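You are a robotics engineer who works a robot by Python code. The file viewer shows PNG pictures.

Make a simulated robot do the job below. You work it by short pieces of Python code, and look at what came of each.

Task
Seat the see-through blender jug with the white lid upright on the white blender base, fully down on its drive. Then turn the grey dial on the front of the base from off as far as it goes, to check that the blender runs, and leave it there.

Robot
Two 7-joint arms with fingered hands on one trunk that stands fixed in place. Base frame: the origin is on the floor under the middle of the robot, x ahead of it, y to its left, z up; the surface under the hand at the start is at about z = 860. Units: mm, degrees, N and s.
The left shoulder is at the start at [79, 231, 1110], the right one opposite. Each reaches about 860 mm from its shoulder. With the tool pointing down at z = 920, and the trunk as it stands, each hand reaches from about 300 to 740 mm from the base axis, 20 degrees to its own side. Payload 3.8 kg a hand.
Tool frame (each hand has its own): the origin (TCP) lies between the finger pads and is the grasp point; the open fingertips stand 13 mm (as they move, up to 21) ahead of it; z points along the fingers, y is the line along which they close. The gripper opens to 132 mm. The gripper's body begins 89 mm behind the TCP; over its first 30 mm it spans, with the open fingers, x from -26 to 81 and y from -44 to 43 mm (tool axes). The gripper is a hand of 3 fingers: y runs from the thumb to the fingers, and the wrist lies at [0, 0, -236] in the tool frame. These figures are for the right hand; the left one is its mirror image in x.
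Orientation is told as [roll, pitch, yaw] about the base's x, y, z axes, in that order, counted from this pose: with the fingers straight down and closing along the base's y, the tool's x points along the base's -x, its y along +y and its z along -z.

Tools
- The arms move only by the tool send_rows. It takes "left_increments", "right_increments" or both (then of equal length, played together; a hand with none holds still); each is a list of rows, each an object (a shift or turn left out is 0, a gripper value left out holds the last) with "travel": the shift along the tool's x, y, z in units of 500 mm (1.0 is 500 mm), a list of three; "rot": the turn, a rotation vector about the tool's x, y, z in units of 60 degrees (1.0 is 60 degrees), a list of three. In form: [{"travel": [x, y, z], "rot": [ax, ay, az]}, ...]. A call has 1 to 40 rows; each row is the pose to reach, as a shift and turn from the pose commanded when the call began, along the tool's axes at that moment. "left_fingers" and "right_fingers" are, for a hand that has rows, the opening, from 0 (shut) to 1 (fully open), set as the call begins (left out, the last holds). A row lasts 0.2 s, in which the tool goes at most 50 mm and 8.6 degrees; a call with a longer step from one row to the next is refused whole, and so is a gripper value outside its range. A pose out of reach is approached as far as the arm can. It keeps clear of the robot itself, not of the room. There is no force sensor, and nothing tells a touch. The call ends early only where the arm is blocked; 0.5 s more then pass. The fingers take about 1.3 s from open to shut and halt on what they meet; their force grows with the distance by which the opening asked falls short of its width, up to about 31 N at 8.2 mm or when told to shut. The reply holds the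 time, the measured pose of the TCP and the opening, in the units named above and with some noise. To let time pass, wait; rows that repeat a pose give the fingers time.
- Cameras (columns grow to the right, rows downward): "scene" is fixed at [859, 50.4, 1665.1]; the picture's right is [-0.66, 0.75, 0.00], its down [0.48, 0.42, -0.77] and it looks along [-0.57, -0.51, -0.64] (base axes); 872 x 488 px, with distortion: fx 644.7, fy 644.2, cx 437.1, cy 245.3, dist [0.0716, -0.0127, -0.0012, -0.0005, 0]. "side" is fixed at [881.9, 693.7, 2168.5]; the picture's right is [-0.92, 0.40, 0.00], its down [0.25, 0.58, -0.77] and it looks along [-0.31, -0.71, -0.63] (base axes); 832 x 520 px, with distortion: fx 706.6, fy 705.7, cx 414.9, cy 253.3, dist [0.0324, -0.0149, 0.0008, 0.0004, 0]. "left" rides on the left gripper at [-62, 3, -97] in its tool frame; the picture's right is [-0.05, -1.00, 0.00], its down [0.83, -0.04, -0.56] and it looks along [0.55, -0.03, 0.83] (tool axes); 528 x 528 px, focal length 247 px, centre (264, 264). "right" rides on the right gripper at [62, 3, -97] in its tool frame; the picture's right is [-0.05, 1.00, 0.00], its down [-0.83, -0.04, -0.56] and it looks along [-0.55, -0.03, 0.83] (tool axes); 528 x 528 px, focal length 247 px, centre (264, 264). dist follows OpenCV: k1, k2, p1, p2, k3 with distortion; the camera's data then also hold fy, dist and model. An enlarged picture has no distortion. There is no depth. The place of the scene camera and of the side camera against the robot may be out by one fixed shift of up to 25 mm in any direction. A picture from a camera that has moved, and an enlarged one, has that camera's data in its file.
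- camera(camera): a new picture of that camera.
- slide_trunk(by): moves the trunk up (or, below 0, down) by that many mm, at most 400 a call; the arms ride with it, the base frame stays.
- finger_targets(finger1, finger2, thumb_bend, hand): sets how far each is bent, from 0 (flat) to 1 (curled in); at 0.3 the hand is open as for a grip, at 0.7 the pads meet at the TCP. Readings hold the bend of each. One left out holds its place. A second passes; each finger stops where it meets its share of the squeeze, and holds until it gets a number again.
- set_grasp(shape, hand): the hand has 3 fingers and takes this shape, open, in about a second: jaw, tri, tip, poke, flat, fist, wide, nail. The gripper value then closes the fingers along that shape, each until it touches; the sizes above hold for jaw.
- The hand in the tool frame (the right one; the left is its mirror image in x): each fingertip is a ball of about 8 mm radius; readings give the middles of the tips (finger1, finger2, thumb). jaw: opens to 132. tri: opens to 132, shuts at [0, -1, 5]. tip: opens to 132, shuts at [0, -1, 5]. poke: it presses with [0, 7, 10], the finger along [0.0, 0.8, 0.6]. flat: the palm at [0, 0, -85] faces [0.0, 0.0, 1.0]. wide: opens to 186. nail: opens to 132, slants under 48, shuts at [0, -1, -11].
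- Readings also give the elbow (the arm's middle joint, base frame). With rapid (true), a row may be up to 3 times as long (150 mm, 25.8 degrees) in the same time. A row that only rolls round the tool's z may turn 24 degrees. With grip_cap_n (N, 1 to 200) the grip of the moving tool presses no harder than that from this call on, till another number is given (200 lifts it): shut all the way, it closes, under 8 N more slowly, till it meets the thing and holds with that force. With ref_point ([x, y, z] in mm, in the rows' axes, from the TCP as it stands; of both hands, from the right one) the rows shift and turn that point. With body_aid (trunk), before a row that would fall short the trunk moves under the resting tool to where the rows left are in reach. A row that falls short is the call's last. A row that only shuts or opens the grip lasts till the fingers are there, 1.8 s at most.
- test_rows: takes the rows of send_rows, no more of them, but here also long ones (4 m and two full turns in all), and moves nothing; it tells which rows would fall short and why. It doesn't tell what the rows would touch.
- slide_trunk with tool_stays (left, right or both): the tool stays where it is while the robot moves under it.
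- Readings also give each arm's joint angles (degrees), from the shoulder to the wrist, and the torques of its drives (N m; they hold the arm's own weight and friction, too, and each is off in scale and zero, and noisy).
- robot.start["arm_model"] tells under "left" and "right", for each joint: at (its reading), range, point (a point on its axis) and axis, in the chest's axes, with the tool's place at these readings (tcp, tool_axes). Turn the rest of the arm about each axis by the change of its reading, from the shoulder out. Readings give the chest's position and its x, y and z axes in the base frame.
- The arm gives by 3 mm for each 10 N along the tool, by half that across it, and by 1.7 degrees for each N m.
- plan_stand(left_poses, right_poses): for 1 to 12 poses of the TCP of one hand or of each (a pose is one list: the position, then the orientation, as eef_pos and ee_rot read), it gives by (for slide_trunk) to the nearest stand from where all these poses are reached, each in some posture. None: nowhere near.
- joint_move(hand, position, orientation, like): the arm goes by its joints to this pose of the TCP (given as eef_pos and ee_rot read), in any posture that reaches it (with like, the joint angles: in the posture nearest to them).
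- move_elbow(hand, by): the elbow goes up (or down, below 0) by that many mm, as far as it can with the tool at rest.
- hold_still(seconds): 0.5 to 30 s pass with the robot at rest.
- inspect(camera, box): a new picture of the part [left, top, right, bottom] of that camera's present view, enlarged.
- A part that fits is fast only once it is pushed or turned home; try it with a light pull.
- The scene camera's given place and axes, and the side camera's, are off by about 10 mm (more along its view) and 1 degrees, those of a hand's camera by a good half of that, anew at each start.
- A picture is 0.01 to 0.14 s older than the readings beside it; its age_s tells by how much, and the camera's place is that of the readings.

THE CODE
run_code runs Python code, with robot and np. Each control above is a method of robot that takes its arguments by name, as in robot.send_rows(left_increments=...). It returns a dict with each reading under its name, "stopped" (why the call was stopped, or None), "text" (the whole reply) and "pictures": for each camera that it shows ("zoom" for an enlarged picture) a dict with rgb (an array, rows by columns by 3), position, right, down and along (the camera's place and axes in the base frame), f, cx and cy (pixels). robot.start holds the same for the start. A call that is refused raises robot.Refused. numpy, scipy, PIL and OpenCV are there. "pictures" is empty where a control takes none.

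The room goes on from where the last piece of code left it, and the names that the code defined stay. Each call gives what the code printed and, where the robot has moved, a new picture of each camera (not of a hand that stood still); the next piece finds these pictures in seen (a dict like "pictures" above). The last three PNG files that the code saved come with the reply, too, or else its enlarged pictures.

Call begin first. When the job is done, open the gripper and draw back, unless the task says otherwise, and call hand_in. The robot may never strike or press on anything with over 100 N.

Request:
begin()

```text
The code runs in /workdir/runs/start0.
clock: 0.0
left_eef_pos: [304.2, -17.3, 1249.2]
left_ee_rot: [0.0, 0.1, 0.0]
left_opening: 131.7
left_shape: jaw
left_bend: [0.3, 0.3, 0.3]
left_fingertips: [[-12.3, 73.5, 5.4], [12.0, 74.2, 5.7], [0.2, -75.2, 4.3]]
left_joint angles: [157.0, 40.3, -61.8, 83.1, -45.3, 115.2, 5.1]
left_joint torques: [9.91, 3.81, 3.4, -3.59, -0.02, 0.03, 0.16]
left_elbow: [303.0, 244.5, 1338.0]
right_eef_pos: [326.7, -337.7, 1261.5]
right_ee_rot: [0.0, -0.1, 0.0]
right_opening: 131.8
right_shape: jaw
right_bend: [0.3, 0.3, 0.3]
right_fingertips: [[12.5, 74.1, 4.7], [-11.4, 74.1, 4.8], [0.2, -75.5, 3.9]]
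right_joint angles: [36.8, 146.7, 17.5, 83.4, -32.3, 115.2, 111.9]
right_joint torques: [3.93, 6.98, 3.05, -3.78, 0.05, -0.03, 0.04]
right_elbow: [81.8, -417.8, 1348.3]
trunk travel left (down, up): [-388.0, 94.0]
chest position: [37.5, -1.0, 1087.7]
chest axes: [[0.9039, 0.0002, -0.4277], [-0.0002, 1.0, 0.0], [0.4277, 0.0001, 0.9039]]
at 0 s; pictures: scene, right, left, side
```

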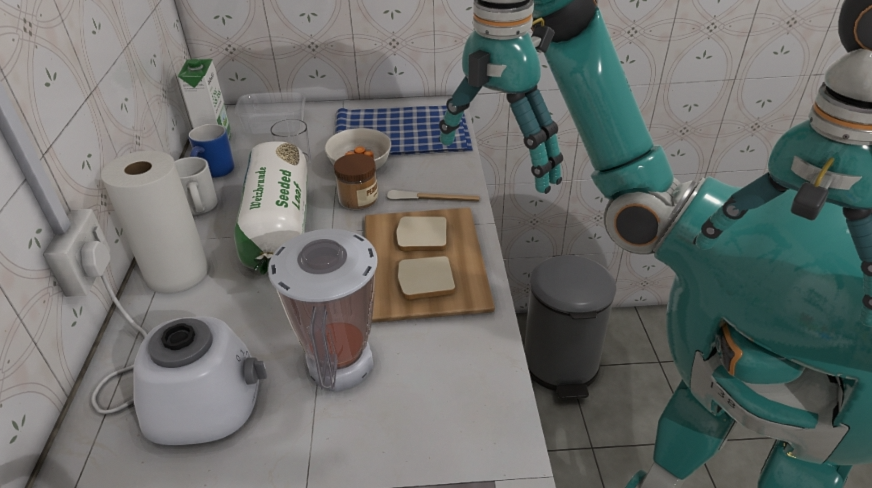

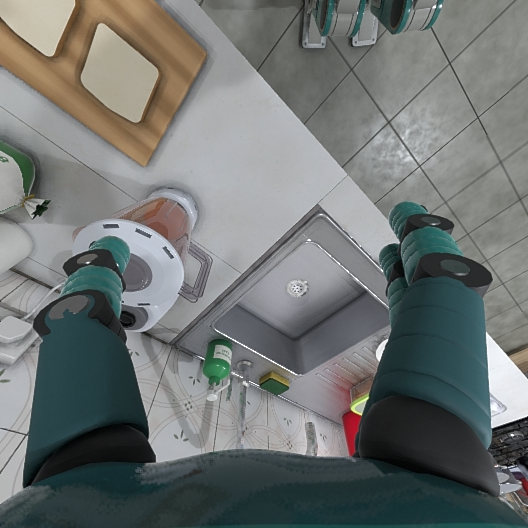

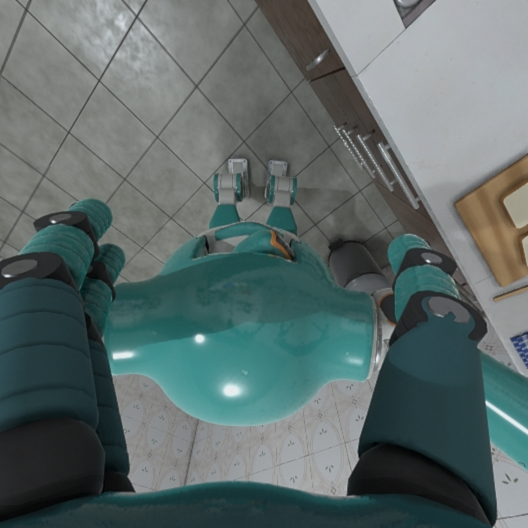

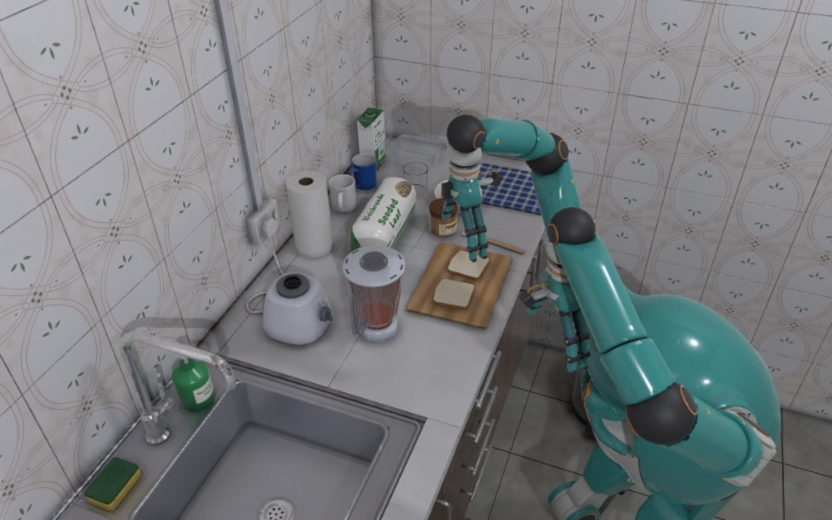

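```python
import json
print(robot.start.keys())
print(robot.start["arm_model"])
for k,v in robot.start["pictures"].items():
    print(k,{a:b for a,b in v.items() if a!='rgb'})
r=robot.inspect(camera="scene",box=[100,210,400,460])
print({a:b for a,b in r['pictures']['zoom'].items() if a!='rgb'})
r=robot.inspect(camera="side",box=[240,230,420,360])
r=robot.inspect(camera="right",box=[50,170,230,350])
```

```text
dict_keys(['stopped', 'text', 'clock', 'left_eef_pos', 'left_ee_rot', 'left_opening', 'left_shape', 'left_bend', 'left_fingertips', 'left_joint angles', 'left_joint torques', 'left_elbow', 'right_eef_pos', 'right_ee_rot', 'right_opening', 'right_shape', 'right_bend', 'right_fingertips', 'right_joint angles', 'right_joint torques', 'right_elbow', 'trunk travel left (down, up)', 'chest position', 'chest axes', 'pictures', 'arm_model'])
{'left': {'at': [157.04, 40.3, -61.82, 83.09, -45.33, 115.16, 5.1], 'range': [[-66.0, 170.0], [-23.0, 147.0], [-147.0, 147.0], [2.0, 144.0], [-164.0, 164.0], [-115.0, 115.0], [-172.0, 172.0]], 'point': [[20.0, 173.9, 0.0], [28.0, 231.3, 37.4], [62.7, 243.4, 126.9], [134.8, 244.2, 342.8], [122.1, 165.3, 402.4], [70.7, -17.1, 473.3], [94.2, -17.1, 423.6]], 'axis': [[0.0, -0.9553, -0.2955], [-0.9208, -0.1153, 0.3727], [-0.3588, -0.1247, -0.925], [0.884, -0.3637, -0.2938], [0.2544, 0.9014, -0.3503], [0.9004, -0.0886, 0.426], [-0.4276, 0.0003, 0.904]], 'slides': [False, False, False, False, False, False, False], 'tcp': [171.7, -17.2, 259.7], 'tool_axes': [[-0.904, -0.0003, -0.4276], [-0.0002, 1.0, -0.0004], [0.4276, -0.0003, -0.904]]}, 'right': {'at': [36.8, 146.68, 17.54, 83.37, -32.28, 115.16, 111.86], 'range': [[-66.0, 170.0], [-23.0, 147.0], [-147.0, 147.0], [2.0, 144.0], [-164.0, 164.0], [-115.0, 115.0], [-172.0, 172.0]], 'point': [[20.0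, -173.9, 0.0], [32.2, -241.7, 3.9], [-4.6, -298.5, 73.0], [-72.1, -418.9, 254.0], [-30.6, -405.5, 343.6], [86.0, -337.4, 494.4], [109.6, -337.4, 444.7]], 'axis': [[0.0, -0.9553, 0.2955], [-0.8007, -0.177, -0.5723], [-0.381, -0.5868, 0.7145], [-0.6821, 0.7001, 0.2113], [0.576, 0.3364, 0.745], [-0.3361, 0.9283, -0.1593], [0.4295, 0.0006, -0.9031]], 'slides': [False, False, False, False, False, False, False], 'tcp': [187.5, -337.3, 280.9], 'tool_axes': [[-0.9031, 0.0004, -0.4295], [0.0001, 1.0, 0.0007], [0.4295, 0.0006, -0.9031]]}}
scene {'position': array([ 859. ,   50.4, 1665.1]), 'right': array([-0.6649,  0.7469,  0.    ]), 'down': array([ 0.477 ,  0.4246, -0.7696]), 'along': array([-0.5748, -0.5117, -0.6386]), 'f': 644.7, 'cx': 437.1, 'cy': 245.3, 'fy': 644.2, 'dist': array([ 0.0716, -0.0127, -0.0012, -0.0005,  0.    ]), 'model': 'radial', 'age_s': 0.038}
right {'position': array([ 264. , -333.5, 1359.1]), 'right': array([0.0521, 0.9986, 0.0014]), 'down': array([ 0.8297, -0.044 ,  0.5564]), 'along': array([ 0.5557, -0.0278, -0.8309]), 'f': 247.0, 'cx': 264.0, 'cy': 264.0, 'age_s': 0.033}
left {'position': array([ 365.6,  -15.4, 1347.3]), 'right': array([ 5.230e-02, -9.986e-01,  5.000e-04]), 'down': array([-0.831 , -0.0433,  0.5546]), 'along': array([-0.5537, -0.0295, -0.8322]), 'f': 247.0, 'cx': 264.0, 'cy': 264.0, 'age_s': 0.031}
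side {'position': array([ 881.9,  693.7, 2168.5]), 'right': array([-0.9172,  0.3985,  0.    ]), 'down': array([ 0.2527,  0.5815, -0.7733]), 'along': array([-0.3082, -0.7092, -0.6341]), 'f': 706.6, 'cx': 414.9, 'cy': 253.3, 'fy': 705.7, 'dist': array([ 0.0324, -0.0149,  0.0008,  0.0004,  0.    ]), 'model': 'radial', 'age_s': 0.037}
{'position': array([ 859. ,   50.4, 1665.1]), 'right': array([-0.6649,  0.7469,  0.    ]), 'down': array([ 0.477 ,  0.4246, -0.7696]), 'along': array([-0.5748, -0.5117, -0.6386]), 'f': 1262.8, 'cx': 795.9, 'cy': 69.1, 'age_s': 0.038}
at 0 s; pictures: 002_zoom.png, 003_zoom.png, 004_zoom.png
```

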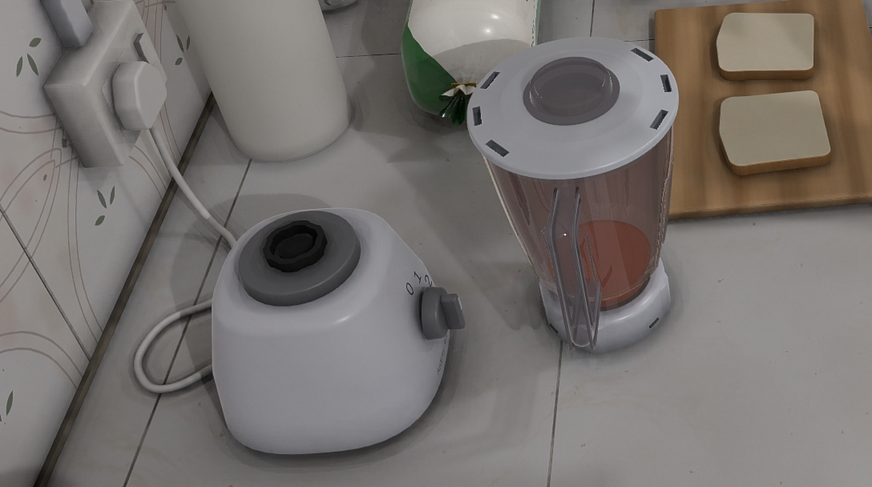

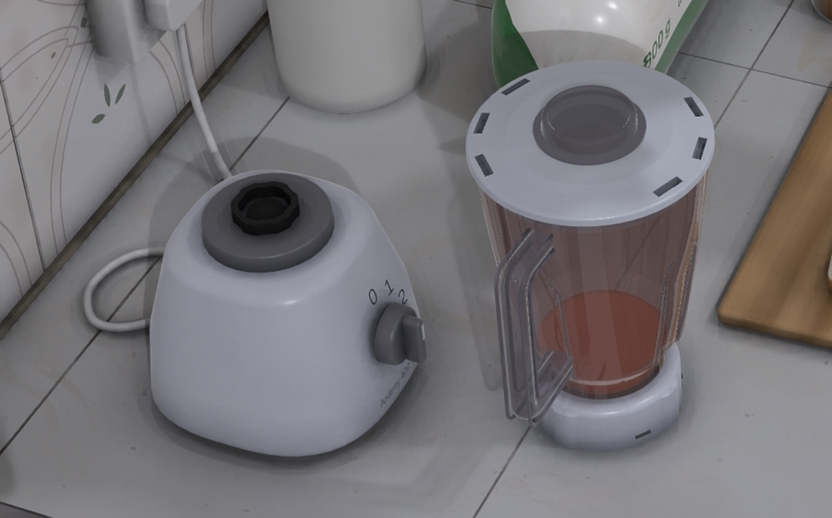

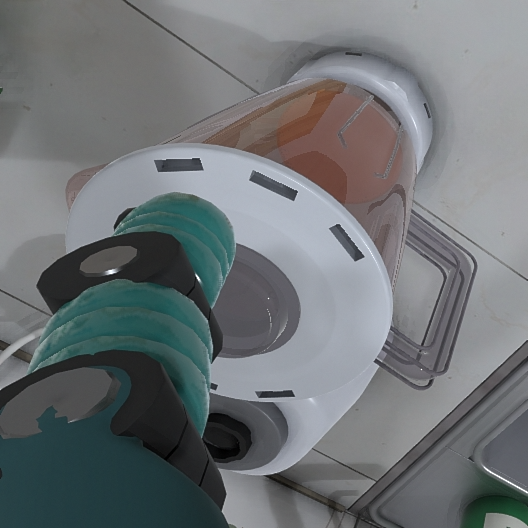

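```python
import cv2
from PIL import Image
from scipy.spatial.transform import Rotation as Rot
def ray(p,u,v):
    if 'dist' in p and p.get('dist') is not None:
        K=np.array([[p['f'],0,p['cx']],[0,p.get('fy',p['f']),p['cy']],[0,0,1.]])
        x,y=cv2.undistortPoints(np.array([[[u,v]]],float),K,np.array(p['dist'],float))[0,0]
    else:
        x=(u-p['cx'])/p['f']; y=(v-p['cy'])/p.get('fy',p['f'])
    d=np.array(p['along'])+x*np.array(p['right'])+y*np.array(p['down'])
    return np.array(p['position'],float),d/np.linalg.norm(d)
def proj(p,X):
    X=np.atleast_2d(X)-np.array(p['position'])
    z=X@np.array(p['along']); x=X@np.array(p['right'])/z; y=X@np.array(p['down'])/z
    if 'dist' in p and p.get('dist') is not None:
        k1,k2,p1,p2,k3=p['dist']; r2=x*x+y*y; s=1+k1*r2+k2*r2*r2+k3*r2**3
        x,y=x*s+2*p1*x*y+p2*(r2+2*x*x), y*s+p1*(r2+2*y*y)+2*p2*x*y
    return np.stack([p['cx']+p['f']*x,p['cy']+p.get('fy',p['f'])*y],1)
def tri(*obs):
    A=np.zeros((3,3));b=np.zeros(3);rs=[ray(*o) for o in obs]
    for o,d in rs:
        M=np.eye(3)-np.outer(d,d);A+=M;b+=M@o
    X=np.linalg.solve(A,b)
    return X.round(1),[round(float(np.linalg.norm(np.cross(X-o,d))),1) for o,d in rs]
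def onz(p,u,v,z):
    o,d=ray(p,u,v); return (o+d*(z-o[2])/d[2]).round(1)
zs=robot.inspect(camera="scene",box=[100,210,400,460])['pictures']['zoom']
zd=robot.inspect(camera="side",box=[240,230,420,360])['pictures']['zoom']
zr=robot.inspect(camera="right",box=[50,170,230,350])['pictures']['zoom']
print('lid cap',tri((zs,571,84),(zd,590,116)))
print('lid ctr',tri((zs,573,108),(zd,590,142)))
print('drive',tri((zs,295,243),(zd,266,203)), tri((zs,295,243),(zd,266,203),(zr,226,438)))
print('dial',tri((zs,458,310),(zd,420,338)))
print('slot',tri((zs,659,119),(zd,668,186)),tri((zs,659,119),(zd,668,186),(zr,346,241)))
print('slot',tri((zs,665,83),(zd,699,147)),tri((zs,665,83),(zd,699,147),(zr,273,184)))
print('slot',tri((zs,642,54),(zd,692,106)),tri((zs,642,54),(zd,692,106),(zr,178,164)))
print('foot slot',tri((zs,655,323),(zd,643,434)),tri((zs,655,323),(zd,643,434),(zr,428,110)))
print('handle bottom',tri((zs,583,346),(zd,520,421)))
P=robot.start['pictures']
print('board corner',tri((P['scene'],494,311),(P['side'],486,326)),tri((P['scene'],494,311),(P['side'],486,326),(P['right'],207,52)))
for u,v in [(551,478),(478,160)]: print(onz(P['scene'],u,v,860))
```

```text
lid cap (array([ 463.3, -511.9, 1101.8]), [4.4, 4.4])
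lid ctr (array([ 464.3, -512.1, 1081. ]), [5.0, 5.0])
drive (array([ 646.6, -592.7, 1031.9]), [4.9, 4.9]) (array([ 634.9, -639.4,  989.8]), [7.1, 4.9, 2.2])
dial (array([ 577.4, -526.3,  951.7]), [4.2, 4.2])
slot (array([ 439.9, -448.9, 1090.2]), [3.7, 3.7]) (array([ 429.1, -468.6, 1071.9]), [6.6, 3.7, 3.1])
slot (array([ 409.1, -475.6, 1088.3]), [4.0, 4.0]) (array([ 398.9, -493.2, 1072.2]), [6.2, 4.0, 2.5])
slot (array([ 398.8, -510.6, 1089.6]), [4.0, 4.0]) (array([ 387.5, -530.5, 1072.4]), [6.4, 4.1, 2.7])
foot slot (array([ 462.5, -447.5,  895.1]), [3.8, 3.8]) (array([ 446.4, -480.6,  856.8]), [10.1, 4.0, 6.2])
handle bottom (array([ 548.4, -420.4,  969.9]), [2.3, 2.3])
board corner (array([ 214.9, -394.1,  885. ]), [7.3, 7.3]) (array([ 199.5, -412.9,  861.8]), [10.7, 6.9, 4.4])
[ 400.5 -151.4  860. ]
[-160.6 -730.1  860. ]
at 0 s; pictures: 005_zoom.png, 006_zoom.png, 007_zoom.png
```

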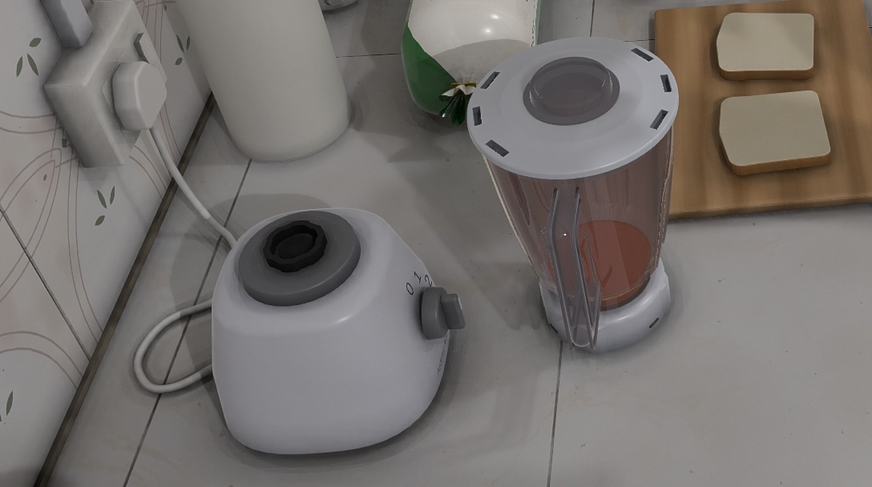

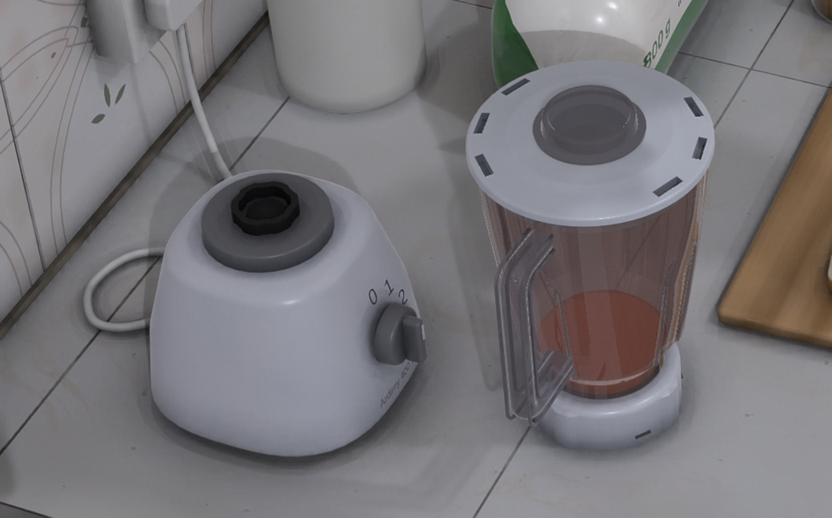

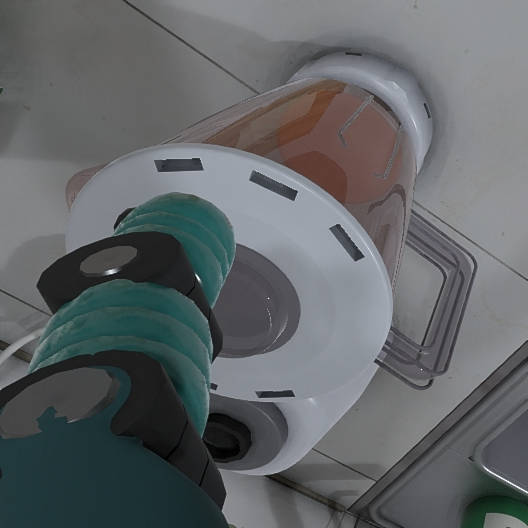

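```python
R0=np.diag([-1.,1,-1])
def RfromE(e): return Rot.from_euler('xyz',e,degrees=True).as_matrix()@R0
def EfromR(R): return Rot.from_matrix(R@R0.T).as_euler('xyz',degrees=True)
last=dict(robot.start)
cmd={h:(np.array(last[h+'_eef_pos'],float),RfromE(last[h+'_ee_rot'])) for h in ('left','right')}
def meas(h='right'): return np.array(last[h+'_eef_pos'],float),RfromE(last[h+'_ee_rot'])
def upd(r):
    for k,v in r.items():
        if k!='pictures': last[k]=v
    return r
def resync(h='right'): cmd[h]=meas(h)
def mkrows(h,wps,step=30,astep=6):
    p0,Rc=cmd[h]; rows=[]; pa,Ra=p0,Rc
    for p,R in wps:
        p=np.array(p,float); R=Ra if R is None else R
        rv=Rot.from_matrix(Ra.T@R).as_rotvec()
        n=int(max(1,np.ceil(np.linalg.norm(p-pa)/step),np.ceil(np.degrees(np.linalg.norm(rv))/astep)))
        for i in range(1,n+1):
            s=i/n; pi=pa+(p-pa)*s; Ri=Ra@Rot.from_rotvec(rv*s).as_matrix()
            rows.append({'travel':(Rc.T@(pi-p0)/500).tolist(),'rot':(np.degrees(Rot.from_matrix(Rc.T@Ri).as_rotvec())/60).tolist()})
        pa,Ra=p,R
    return rows,(pa,Ra)
def show(h='right'):
    print(h,'pos',last[h+'_eef_pos'],'rot',last[h+'_ee_rot'],'open',last[h+'_opening'],'| cmd',cmd[h][0].round(1),EfromR(cmd[h][1]).round(1),'| stopped',last.get('stopped'))
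    print('   q',last[h+'_joint angles'],'tq',last[h+'_joint torques'],'elbow',last[h+'_elbow'],'t',last['clock'])
def go(p,R=None,h='right',step=30,astep=6,fingers=None,wps=None,quiet=False,**kw):
    rows,end=mkrows(h,wps if wps is not None else [(p,R)],step,astep)
    a={h+'_increments':rows}
    if fingers is not None: a[h+'_fingers']=fingers
    r=upd(robot.send_rows(**a,**kw))
    cmd[h]=end
    if r['stopped'] or np.linalg.norm(meas(h)[0]-end[0])>12:
        print('!!',r['text'][:900])
    if not quiet: show(h)
    return r
def test(p,R=None,h='right',wps=None,step=45,astep=8):
    rows,end=mkrows(h,wps if wps is not None else [(p,R)],step,astep)
    r=robot.test_rows(**{h+'_increments':rows}); print(len(rows),r['text'][:900]); return r
views={}
def snap(name,cam='right',box=None):
    r=robot.camera(camera=cam) if box is None else robot.inspect(camera=cam,box=box)
    upd(r)
    p=r['pictures'][cam if box is None else 'zoom']
    if cam in('left','right'): p['pose']=meas(cam)
    views[name]=p
    return p
def save(name,fn=None,scale=1):
    im=Image.fromarray(views[name]['rgb'])
    if scale!=1: im=im.resize((int(im.width*scale),int(im.height*scale)),Image.BICUBIC)
    im.save(fn or name+'.png')
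views['r0']=P['right']; views['r0z']=zr; views['r0']['pose']=meas(); views['r0z']['pose']=meas()
views['s0z']=zs; views['d0z']=zd; views['s0']=P['scene']; views['d0']=P['side']
for u,v in [(30,487),(130,265)]: print('wall',onz(P['scene'],u,v,860))
test([440,-470,1240],RfromE([0,0,-35]))
r=go([440,-470,1240],RfromE([0,0,-35]))
print(r['text'])
snap('r1'); snap('r1z',box=[150,130,380,400]); save('r1z')
```

```text
wall [ 863.5 -662.7  860. ]
wall [ 556.7 -982.2  860. ]
5 right hand would fall short: row 5 (row 5: joint 2, 6 at its end (1 is at the shoulder); short by 12.0 mm and 2.0 degrees; another posture of the arm reaches the last pose; with body_aid the robot looks for a place from which the rows are in reach)
right fingertips at the last pose, as now bent (base frame): [[473.0, -402.0, 1235.0], [493.0, -416.0, 1235.0], [397.0, -531.0, 1236.0]]
right pos [433.8, -462.8, 1240.7] rot [0.2, -0.2, -33.0] open 131.8 | cmd [ 440. -470. 1240.] [  0.   0. -35.] | stopped None
   q [7.1, 147.5, 19.1, 48.7, -41.3, 114.9, 115.2] tq [7.76, 8.1, 2.77, -3.13, -0.06, -0.09, 0.04] elbow [175.9, -410.4, 1327.3] t 1.7
clock: 1.7
left_eef_pos: [303.8, -17.0, 1249.4]
left_ee_rot: [0.0, 0.1, 0.0]
left_opening: 131.7
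left_shape: jaw
left_bend: [0.3, 0.3, 0.3]
left_fingertips: [[-12.3, 73.5, 5.4], [12.0, 74.2, 5.7], [0.2, -75.2, 4.3]]
left_joint angles: [157.1, 40.3, -61.8, 83.0, -45.3, 115.2, 5.1]
left_joint torques: [9.64, 3.76, 3.49, -3.65, -0.01, 0.0, 0.17]
left_elbow: [303.0, 244.5, 1338.0]
right_eef_pos: [433.8, -462.8, 1240.7]
right_ee_rot: [0.2, -0.2, -33.0]
right_opening: 131.8
right_shape: jaw
right_bend: [0.3, 0.3, 0.3]
right_fingertips: [[12.5, 74.1, 4.7], [-11.4, 74.1, 4.8], [0.2, -75.5, 3.9]]
right_joint angles: [7.1, 147.5, 19.1, 48.7, -41.3, 114.9, 115.2]
right_joint torques: [7.76, 8.1, 2.77, -3.13, -0.06, -0.09, 0.04]
right_elbow: [175.9, -410.4, 1327.3]
right hand out of reach, approached as far as the arm can: row 6 (row 6: joint 2, 6 at its end (1 is at the shoulder); short by 10.0 mm and 2.0 degrees)
right joints allow a turn about the tool's z of: [50.0, -280.0]
trunk travel left (down, up): [-388.0, 94.0]
chest position: [37.2, -0.7, 1087.4]
chest axes: [[0.9038, -0.0001, -0.428], [0.0, 1.0, -0.0003], [0.428, 0.0003, 0.9038]]
at 2 s; pictures: scene, right, side, r1z.png
```

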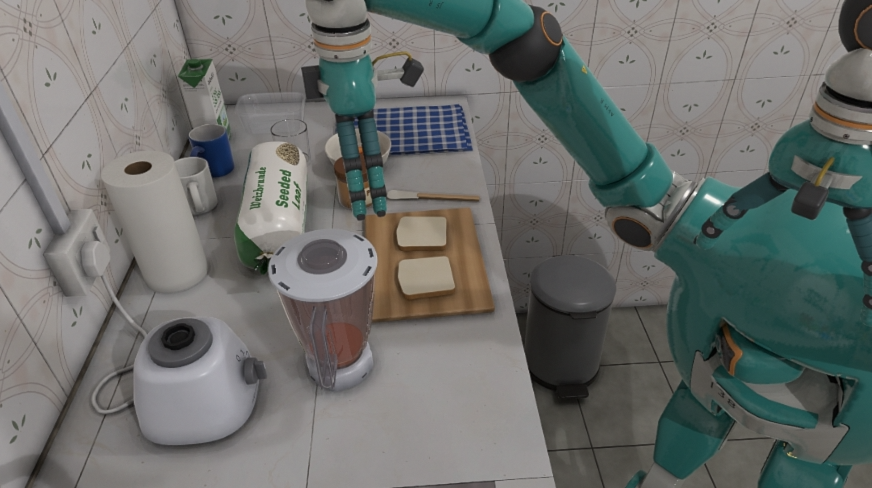

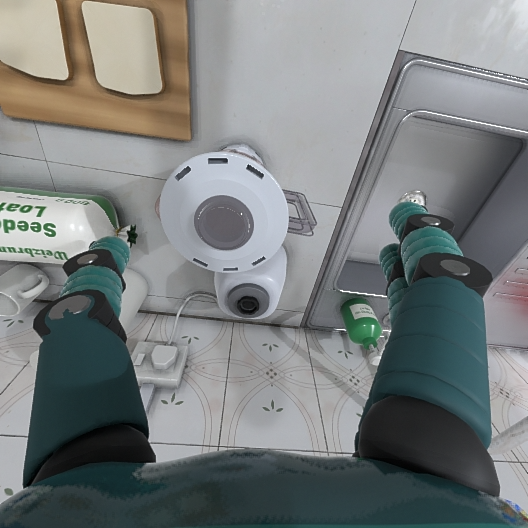

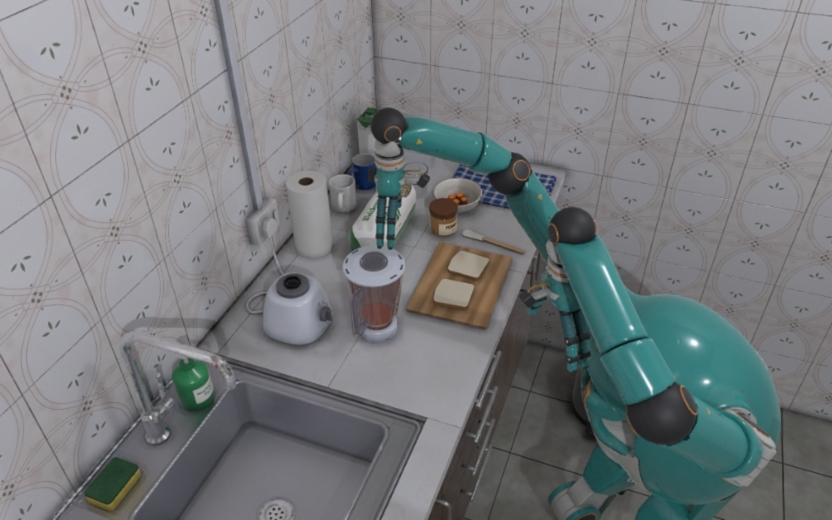

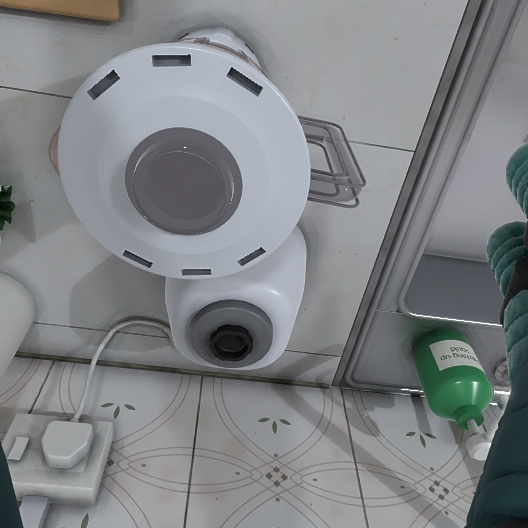

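```python
from scipy.optimize import least_squares
AM=robot.start['arm_model']
def fk(q,h='right',chest=None):
    m=AM[h]; Rm=np.eye(3); t=np.zeros(3); pts=[]
    for i in range(7):
        a=np.array(m['axis'][i]); a=a/np.linalg.norm(a); p=np.array(m['point'][i])
        pts.append(Rm@p+t)
        Ri=Rot.from_rotvec(a*np.radians(q[i]-m['at'][i])).as_matrix()
        t=Rm@(p-Ri@p)+t; Rm=Rm@Ri
    tcp=Rm@np.array(m['tcp'])+t; Rt=Rm@np.array(m['tool_axes']).T
    cp,C=(np.array(last['chest position']),np.array(last['chest axes']).T) if chest is None else chest
    return C@tcp+cp,C@Rt,[C@p+cp for p in pts]
p,R,pts=fk(last['right_joint angles']); print(p,EfromR(R),np.round(pts))
def Rh(az,el,roll=0):
    a,e=np.radians([az,el]); f=np.array([np.cos(a),np.sin(a),0]);u=np.array([0,0,1.])
    z=f*np.cos(e)-u*np.sin(e); x=f*np.sin(e)+u*np.cos(e)
    return np.stack([x,np.cross(z,x),z],1)@Rot.from_euler('z',roll,degrees=True).as_matrix()
def ik(p,R,q0,h='right',ez=None):
    rg=np.array(AM[h]['range'])
    def f(q):
        a,b,pts=fk(q,h); r=[*(a-p),*(200*Rot.from_matrix(b.T@R).as_rotvec()),*(0.005*(q-q0))]
        if ez is not None: r.append(0.2*(pts[3][2]-ez))
        return r
    s=least_squares(f,np.clip(q0,rg[:,0]+1,rg[:,1]-1),bounds=(rg[:,0],rg[:,1]))
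    a,b,pts=fk(s.x,h); return s.x,np.linalg.norm(s.fun[:6]),pts
rng=np.random.default_rng(0); rg=np.array(AM['right']['range'])
for name,p,R in [('view',[600,-610,1180],Rh(-35,56)),('pre',[320,-535,1010],Rh(0,0)),('grasp',[450,-535,1010],Rh(0,0)),('seat',[635,-640,1150],Rh(-20,0)),('dial',[565,-565,920],Rh(-46,10))]:
    print(name)
    for ez in (900,1000,1100,1200,1300):
        q,e,pts=ik(np.array(p),R,np.array([20,60,0,80,0,20,0.]),ez=ez)
        print('  ',q.round(),round(e,1),pts[3].round(),pts[5].round())
```

```text
[ 433.75015003 -463.13455342 1239.82615789] [ 2.19771335e-02 -2.77171364e-01 -3.30341244e+01] [[  55. -175. 1079.]
 [  58. -244. 1078.]
 [  85. -296. 1155.]
 [ 178. -408. 1330.]
 [ 251. -438. 1390.]
 [ 433. -463. 1476.]
 [ 433. -463. 1421.]]
view
   [ 100.   58.   23.   64.    1. -115.   89.] 15.7 [ 345. -427. 1110.] [ 478. -524. 1359.]
   [ 102.   59.   21.   60.    1. -114.   89.] 9.5 [ 344. -426. 1122.] [ 483. -528. 1366.]
   [ 105.   60.   19.   56.    1. -114.   89.] 2.9 [ 343. -425. 1135.] [ 489. -532. 1373.]
   [119.  86. -53.  55.  66. -97. 115.] 0.0 [ 254. -490. 1200.] [ 492. -534. 1376.]
   [ 170.   83. -145.   54.  109.  -73.  116.] 0.6 [ 215. -462. 1291.] [ 492. -534. 1376.]
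pre
   [-41.  37.  55. 132. -11.  13. 172.] 10.3 [-198. -436. 1000.] [  84. -533.  995.]
   [-45.  39.  56. 132.  -8.  13. 172.] 2.2 [-200. -442. 1021.] [  84. -535. 1007.]
   [-58.  48.  54. 132.  50.  19. 118.] 0.0 [-192. -463. 1100.] [  84. -535. 1010.]
   [-66.  53.  53. 131.  66.  27. 104.] 0.5 [-175. -474. 1146.] [  84. -535. 1010.]
   [-66.  53.  53. 131.  66.  27. 104.] 1.5 [-174. -475. 1146.] [  85. -536. 1010.]
grasp
   [ -9.  45.  50. 125.  74. -25.  80.] 0.0 [ -60. -487.  900.] [ 214. -535. 1010.]
   [-27.  59.  47. 124.  28.  -5. 136.] 0.0 [ -85. -526. 1000.] [ 214. -535. 1010.]
   [-47.  72.  49. 123. 108.  19.  66.] 0.0 [ -71. -544. 1100.] [ 214. -535. 1010.]
   [-66.  80.  57. 122. 105.  33.  76.] 0.2 [ -41. -545. 1167.] [ 214. -535. 1010.]
   [-66.  80.  57. 122. 105.  32.  76.] 0.6 [ -41. -545. 1167.] [ 214. -535. 1011.]
seat
   [ 61.  44.  47.  93.  27. -60.  76.] 0.7 [ 278. -431.  914.] [ 413. -559. 1149.]
   [ 34.  75.  26.  92.  33. -39. 122.] 0.0 [ 155. -545. 1000.] [ 413. -559. 1150.]
   [ 15.  95.  20.  90.  22. -28. 159.] 0.0 [ 118. -561. 1100.] [ 413. -559. 1150.]
   [ -1. 103.  28.  89.  19. -25. 172.] 6.0 [ 114. -555. 1144.] [ 413. -560. 1159.]
   [-28. 106.  53.  86.  23. -23. 172.] 14.9 [ 114. -549. 1168.] [ 413. -562. 1171.]
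dial
   [  75.  -11.   75.  115.  164.   41. -123.] 7.0 [ 294. -137.  864.] [ 410. -393.  967.]
   [  88.  -13.   88.  115.  164.   39. -135.] 17.4 [ 326. -111.  917.] [ 419. -388.  979.]
   [ 101.  -11.  100.  114.  164.   38. -147.] 28.1 [352. -99. 974.] [ 425. -388.  995.]
   [ 112.   -7.  111.  114.  164.   38. -160.] 38.8 [ 372. -100. 1036.] [ 427. -393. 1012.]
   [ 122.   -1.  120.  114.  164.   39. -172.] 48.6 [ 384. -114. 1095.] [ 425. -403. 1028.]
at 2 s; pictures: none, as the robot has not moved
```

```python
resync()
wps=[([434,-463,1225],RfromE([0,0,-33])@Rot.from_euler('z',-90,degrees=True).as_matrix()),([434,-463,1225],Rh(-33,90)),([560,-540,1200],Rh(-35,56))]
test(None,wps=wps)
```

```text
29 every row is in reach
right fingertips at the last pose, as now bent (base frame): [[528.0, -607.0, 1202.0], [511.0, -596.0, 1188.0], [605.0, -480.0, 1196.0]]
at 2 s; pictures: scene, side
```

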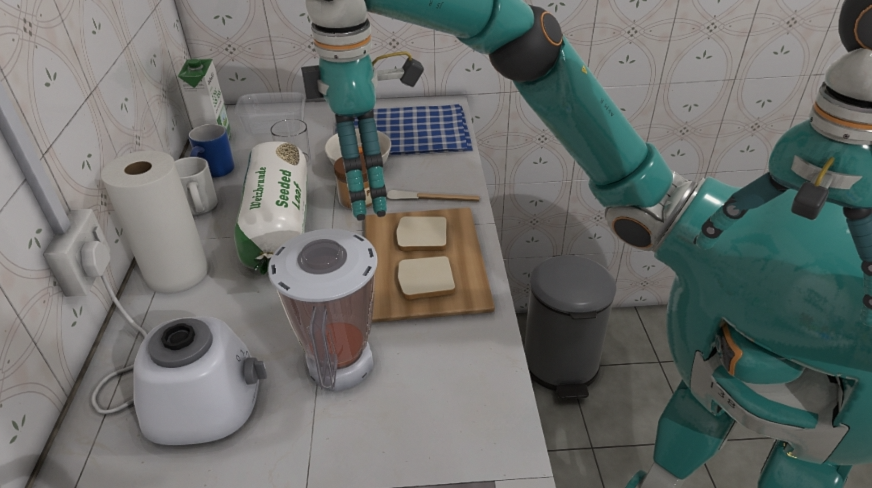

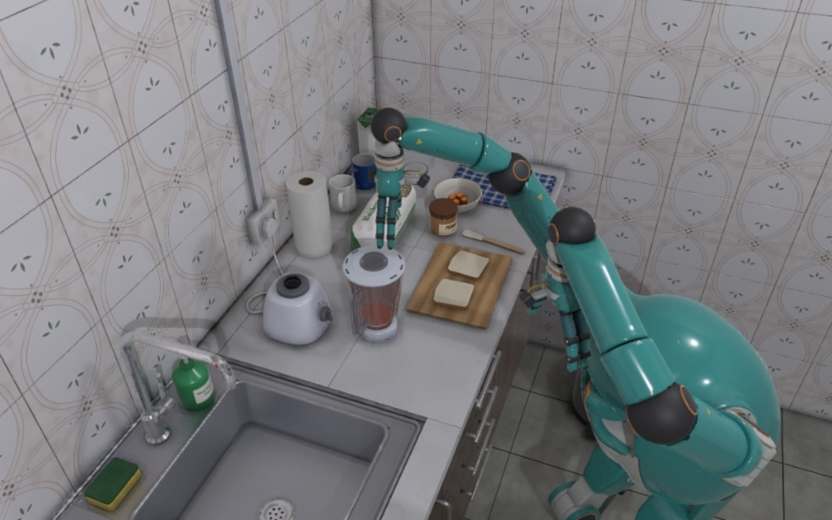

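```python
r=go(None,wps=wps,step=40,astep=8)
snap('r2'); snap('r2z',box=[160,110,370,320]); save('r2z')
```

```text
right pos [559.4, -540.9, 1199.6] rot [0.1, 33.8, 145.3] open 131.8 | cmd [ 560. -540. 1200.] [  0.  34. 145.] | stopped None
   q [6.5, 136.8, 26.0, 65.8, -69.7, 78.3, -53.7] tq [8.22, 8.88, 4.08, -3.22, -0.37, -0.5, 0.06] elbow [170.9, -456.3, 1294.7] t 8.0
at 8 s; pictures: scene, right, side, r2z.png
```

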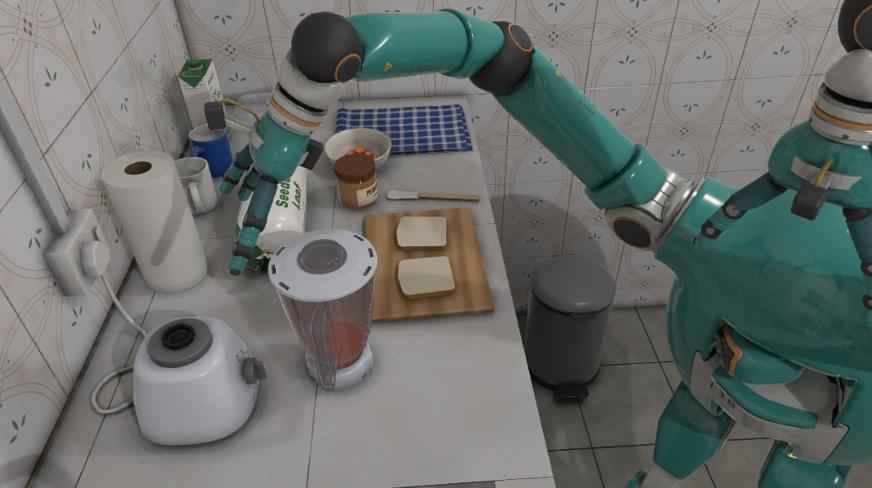

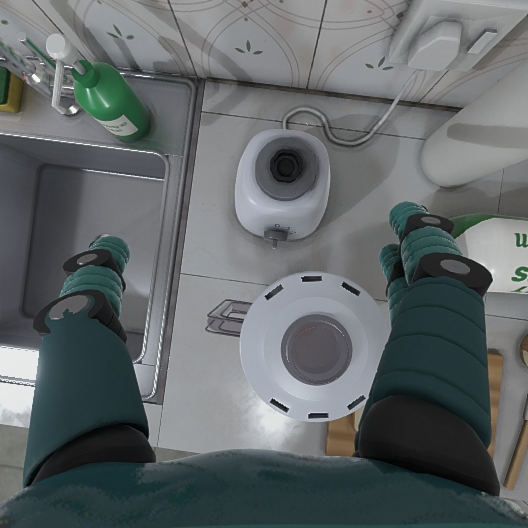

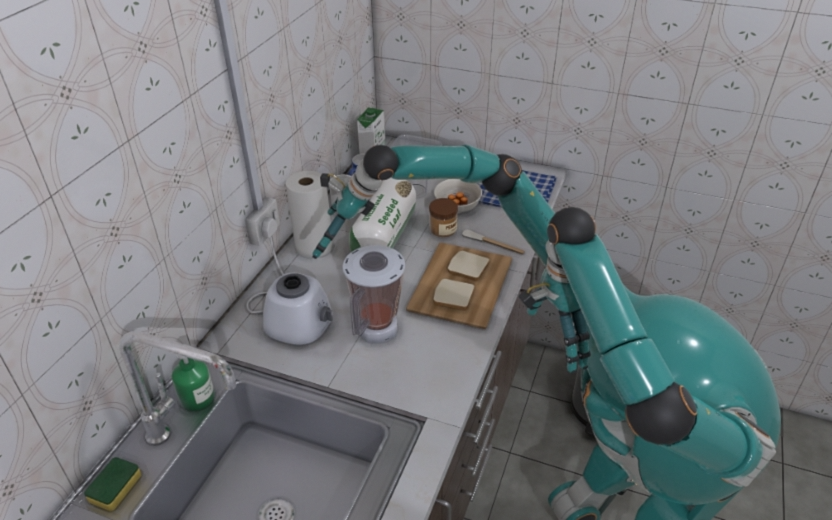

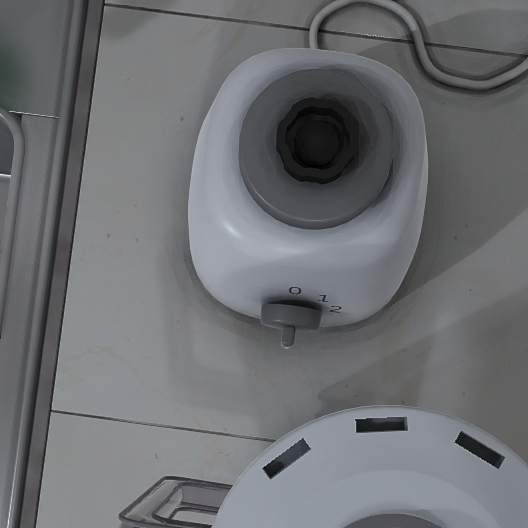

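```python
print(tri((views['r2z'],317,139),(views['r1z'],231,343),(views['r0z'],226,438)))
r=go([632,-636,1150],Rh(-42,56))
snap('r3'); snap('r3z',box=[160,160,370,370]); save('r3z')
r=go(None,wps=[([560,-580,1200],Rh(-42,56)),([450,-535,1200],Rh(-20,56))])
snap('r4'); snap('r4z',box=[130,130,400,400]); save('r4z')
```

```text
(array([ 644.3, -646.4,  980.7]), [8.6, 6.8, 2.8])
!! clock: 9.5
left_eef_pos: [303.9, -17.1, 1249.4]
left_ee_rot: [0.0, 0.1, 0.0]
left_opening: 131.7
left_shape: jaw
left_bend: [0.3, 0.3, 0.3]
left_fingertips: [[-12.3, 73.5, 5.4], [12.0, 74.2, 5.7], [0.2, -75.2, 4.3]]
left_joint angles: [157.4, 40.2, -61.7, 82.7, -45.3, 115.5, 5.1]
left_joint torques: [9.43, 3.76, 3.23, -3.33, -0.02, -0.05, 0.19]
left_elbow: [304.2, 242.9, 1337.2]
right_eef_pos: [623.4, -625.1, 1154.7]
right_ee_rot: [0.1, 34.1, 138.8]
right_opening: 131.8
right_shape: jaw
right_bend: [0.3, 0.3, 0.3]
right_fingertips: [[12.5, 74.1, 4.7], [-11.4, 74.1, 4.8], [0.2, -75.5, 3.9]]
right_joint angles: [-33.8, 147.7, 46.3, 20.9, -61.8, 76.4, -71.6]
right_joint torques: [11.51, 2.18, 1.55, -3.2, -0.21, -0.6, 0.06]
right_elbow: [278.5, -408.7, 1237.6]
right hand out of reach, approached as far as the arm can: row 5 (row 5: joint 2 at its end (1 is at the shoulder); short by 14.0 mm 
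right pos [623.4, -625.1, 1154.7] rot [0.1, 34.1, 138.8] open 131.8 | cmd [ 632. -636. 1150.] [  0.  34. 138.] | stopped None
   q [-33.8, 147.7, 46.3, 20.9, -61.8, 76.4, -71.6] tq [11.51, 2.18, 1.55, -3.2, -0.21, -0.6, 0.06] elbow [278.5, -408.7, 1237.6] t 9.5
!! clock: 11.5
left_eef_pos: [304.3, -17.1, 1249.2]
left_ee_rot: [0.0, 0.1, 0.0]
left_opening: 131.7
left_shape: jaw
left_bend: [0.3, 0.3, 0.3]
left_fingertips: [[-12.3, 73.5, 5.4], [12.0, 74.2, 5.7], [0.2, -75.2, 4.3]]
left_joint angles: [157.4, 40.2, -61.7, 82.7, -45.3, 115.5, 5.1]
left_joint torques: [10.35, 3.64, 3.33, -3.72, -0.02, 0.08, 0.16]
left_elbow: [304.0, 244.4, 1339.1]
right_eef_pos: [439.9, -527.5, 1203.3]
right_ee_rot: [0.2, 34.3, 160.6]
right_opening: 131.8
right_shape: jaw
right_bend: [0.3, 0.3, 0.3]
right_fingertips: [[12.5, 74.1, 4.7], [-11.4, 74.1, 4.8], [0.2, -75.5, 3.9]]
right_joint angles: [31.2, 105.6, 44.9, 92.2, -92.5, 109.5, -58.8]
right_joint torques: [3.85, 13.35, 4.34, -1.1, -0.16, -0.52, -0.02]
right_elbow: [126.5, -545.5, 1174.6]
right joints allow a turn about the tool's z of: [230.0, -110.0]
trunk travel left (down, up): [-386.0, 95.0]
chest position: [37.
right pos [439.9, -527.5, 1203.3] rot [0.2, 34.3, 160.6] open 131.8 | cmd [ 450. -535. 1200.] [  0.  34. 160.] | stopped None
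   q [31.2, 105.6, 44.9, 92.2, -92.5, 109.5, -58.8] tq [3.85, 13.35, 4.34, -1.1, -0.16, -0.52, -0.02] elbow [126.5, -545.5, 1174.6] t 11.5
at 12 s; pictures: scene, right, side, r3z.png, r4z.png
```

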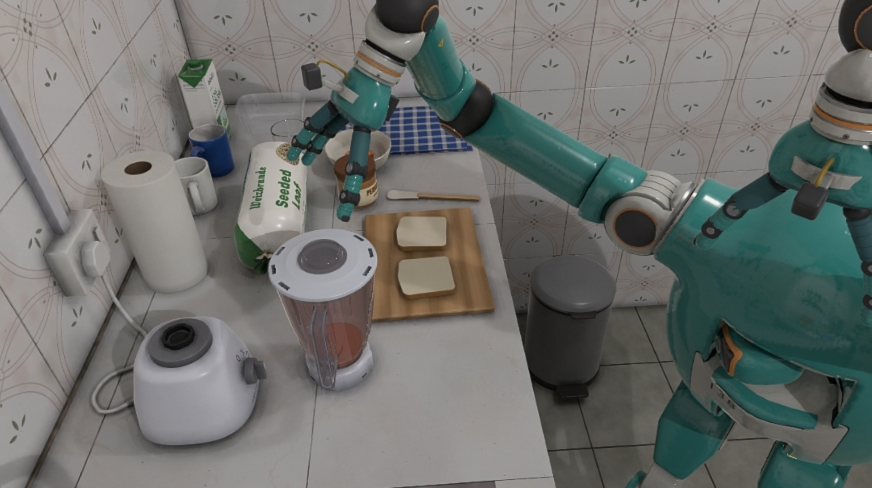

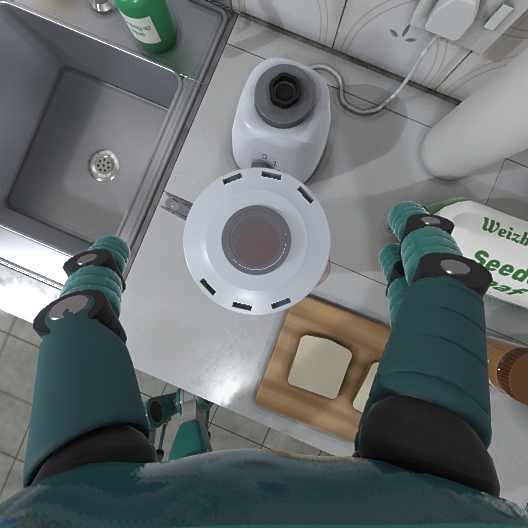

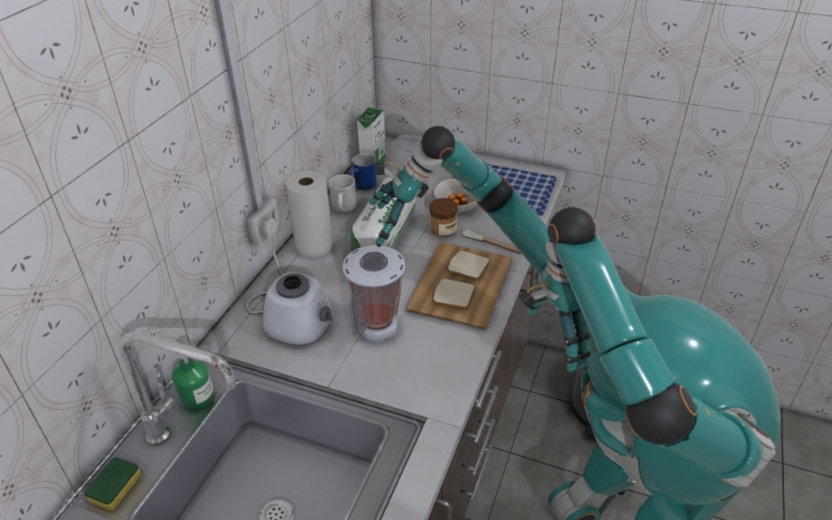

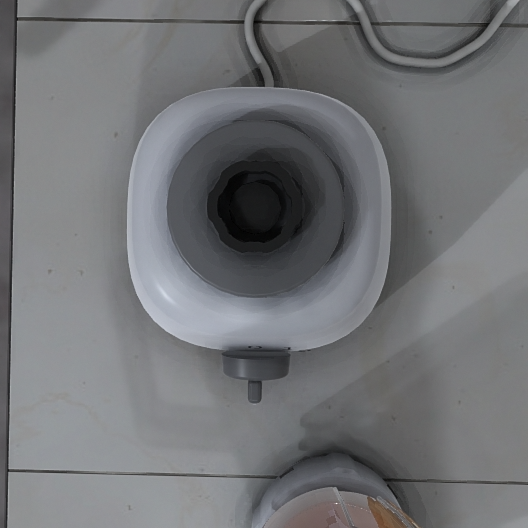

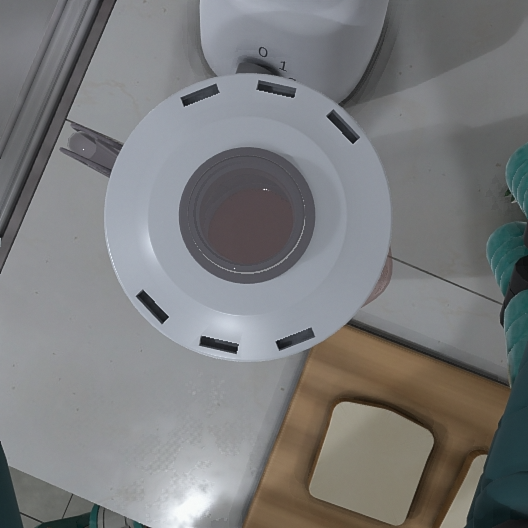

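```python
resync()
def go(p,R=None,h='right',step=30,astep=6,fingers=None,wps=None,quiet=False,**kw):
    rows,end=mkrows(h,wps if wps is not None else [(p,R)],step,astep)
    a={h+'_increments':rows}
    if fingers is not None: a[h+'_fingers']=fingers
    r=upd(robot.send_rows(**a,**kw))
    cmd[h]=end
    ex=[l for l in r['text'].split('\n') if not l.startswith(('left_','right_','clock','chest','trunk travel')) and 'joints allow' not in l]
    if ex: print('  MSG',ex)
    if r['stopped'] or 'out of reach' in r['text']: resync(h); print('  !! resynced')
    if not quiet: show(h)
    return r
OBS={
'F1':{'r4z':(200,96),'r2z':(286,458),'r1z':(251,256),'r0z':(276,394),'s0z':(497,148),'d0z':(484,164)},
'F2':{'r4z':(276,89),'r2z':(381,424),'r1z':(196,272),'s0z':(476,115),'d0z':(482,123)},
'F3':{'r4z':(343,127),'r2z':(479,450),'r1z':(137,259),'s0z':(490,79),'d0z':(515,87)},
'N1':{'r4z':(152,306),'r2':(279,405),'r1z':(245,81),'r0z':(346,242),'s0z':(659,119),'d0z':(668,186)},
'N2':{'r4z':(218,344),'r2':(318,415),'r1z':(171,61),'r0z':(273,184),'s0z':(665,83),'d0z':(699,147)},
'N3':{'r4z':(295,338),'r2':(356,402),'r1z':(103,84),'r0z':(178,164),'s0z':(642,54),'d0z':(692,106)},
'drive':{'r3z':(255,206),'r2z':(317,139),'r1z':(231,343),'s0z':(295,243),'d0z':(266,203),'r4':(284,89)},
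'L0':{'r2z':(294,290),'r4z':(263,52),'s0z':(410,289),'d0z':(373,297)},
'L1':{'r2z':(323,298),'r4z':(284,66),'s0z':(418,276),'d0z':(389,287)},
'board':{'s0':(494,311),'d0':(486,326),'r0':(207,52),'r4':(254,401)},
'tile':{'r2z':(52,411),'r3z':(8,470),'r4z':(67,120),'r1z':(415,151)},
}
CAL={'r':np.zeros(6),'s':np.zeros(6),'d':np.zeros(6),'l':np.zeros(6)}
def corr(p,c):
    B=np.stack([p['right'],p['down'],p['along']],1); B2=B@Rot.from_rotvec(np.radians(c[3:])).as_matrix()
    q=dict(p); q['position']=np.array(p['position'])+B@c[:3]; q['right'],q['down'],q['along']=B2.T
    return q
def V(n): return corr(views[n],CAL[n[0]])
def bundle(OBS):
    names=list(OBS); X0=np.array([tri(*[(V(v),*uv) for v,uv in OBS[n].items()])[0] for n in names])
    def f(x,pr=False):
        c={'r':x[:6],'s':x[6:12],'d':x[12:18],'l':x[18:24]}; X=x[24:].reshape(-1,3); res=[]
        for n,Xi in zip(names,X):
            out=[]
            for v,uv in OBS[n].items():
                p=corr(views[v],c[v[0]]); e=proj(p,Xi)[0]-uv
                dist=np.linalg.norm(Xi-p['position']); sig=np.hypot(1.0,p['f']*0.7/dist)
                res+=list(e/sig); out.append((v,(e*dist/p['f']).round(1).tolist()))
            if pr: print(n,Xi.round(1),out)
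        res+=list(c['r']/[4,4,4,.6,.6,.6])+list(c['l']/[4,4,4,.6,.6,.6])+list(c['s']/[15,15,20,1,1,1])+list(c['d']/[15,15,20,1,1,1])
        return np.array(res)
    s=least_squares(f,np.r_[CAL['r'],CAL['s'],CAL['d'],CAL['l'],X0.ravel()],loss='soft_l1')
    f(s.x,True)
    for i,k in enumerate('rsdl'): CAL[k]=s.x[6*i:6*i+6]; print(k,CAL[k].round(2))
    return dict(zip(names,s.x[24:].reshape(-1,3)))
PT=bundle(OBS)
print('lid centre',np.mean([PT[k] for k in ['F1','F2','F3','N1','N2','N3']],0))
```

```text
F1 [ 525.9 -530.  1074.5] [('r4z', [-0.2, -0.3]), ('r2z', [-0.1, 0.1]), ('r1z', [0.3, -0.1]), ('r0z', [-0.9, -0.3]), ('s0z', [-0.0, -0.2]), ('d0z', [0.0, 0.4])]
F2 [ 513.9 -567.8 1074.5] [('r4z', [0.2, -0.1]), ('r2z', [-0.1, 0.0]), ('r1z', [0.1, -0.3]), ('s0z', [0.4, 0.2]), ('d0z', [-0.4, -0.4])]
F3 [ 482.7 -592.3 1074.4] [('r4z', [0.0, -0.1]), ('r2z', [0.0, -0.2]), ('r1z', [0.4, -0.5]), ('s0z', [0.0, 0.3]), ('d0z', [0.2, -0.8])]
N1 [ 433.8 -466.2 1074.6] [('r4z', [0.0, 0.4]), ('r2', [-0.0, 0.1]), ('r1z', [-0.2, -0.0]), ('r0z', [0.2, 0.1]), ('s0z', [-0.3, 0.1]), ('d0z', [-0.3, -0.0])]
N2 [ 403.  -490.9 1074.4] [('r4z', [0.3, 0.0]), ('r2', [-0.3, -0.1]), ('r1z', [0.0, -0.5]), ('r0z', [-0.3, 0.5]), ('s0z', [0.3, 0.1]), ('d0z', [-0.1, 0.2])]
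N3 [ 390.9 -528.5 1074.2] [('r4z', [-0.0, 0.4]), ('r2', [-0.5, -0.2]), ('r1z', [0.0, 0.3]), ('r0z', [-0.2, 0.0]), ('s0z', [-0.1, 0.3]), ('d0z', [0.4, -0.1])]
drive [ 638.1 -638.5  997.1] [('r3z', [-0.7, -0.8]), ('r2z', [0.3, 0.7]), ('r1z', [0.5, 0.8]), ('s0z', [0.1, -1.0]), ('d0z', [0.0, 0.7]), ('r4', [1.5, 0.6])]
L0 [ 589.5 -588.6  940.2] [('r2z', [0.2, 0.3]), ('r4z', [-0.1, -0.2]), ('s0z', [-0.3, 0.1]), ('d0z', [0.1, -0.0])]
L1 [ 575.4 -600.8  933.1] [('r2z', [0.3, 0.2]), ('r4z', [-0.4, 0.0]), ('s0z', [-0.4, 0.4]), ('d0z', [0.1, -0.2])]
board [ 203.3 -410.8  858.3] [('s0', [0.8, -2.1]), ('d0', [-0.6, 3.3]), ('r0', [0.3, 0.5]), ('r4', [0.9, -0.3])]
tile [ 636.1 -399.6  856.9] [('r2z', [0.3, 0.7]), ('r3z', [0.3, -0.3]), ('r4z', [-0.7, -1.1]), ('r1z', [0.1, -0.2])]
r [ 3.64  1.94 -3.32 -0.38  0.5   0.1 ]
s [-4.51  2.93  0.13  0.26 -0.11  1.02]
d [ -4.85  -0.62 -11.92  -0.16   0.19   0.86]
l [-0. -0.  0.  0. -0. -0.]
lid centre [ 458.34320117 -529.27260221 1074.43022979]
at 12 s; pictures: none, as the robot has not moved
```

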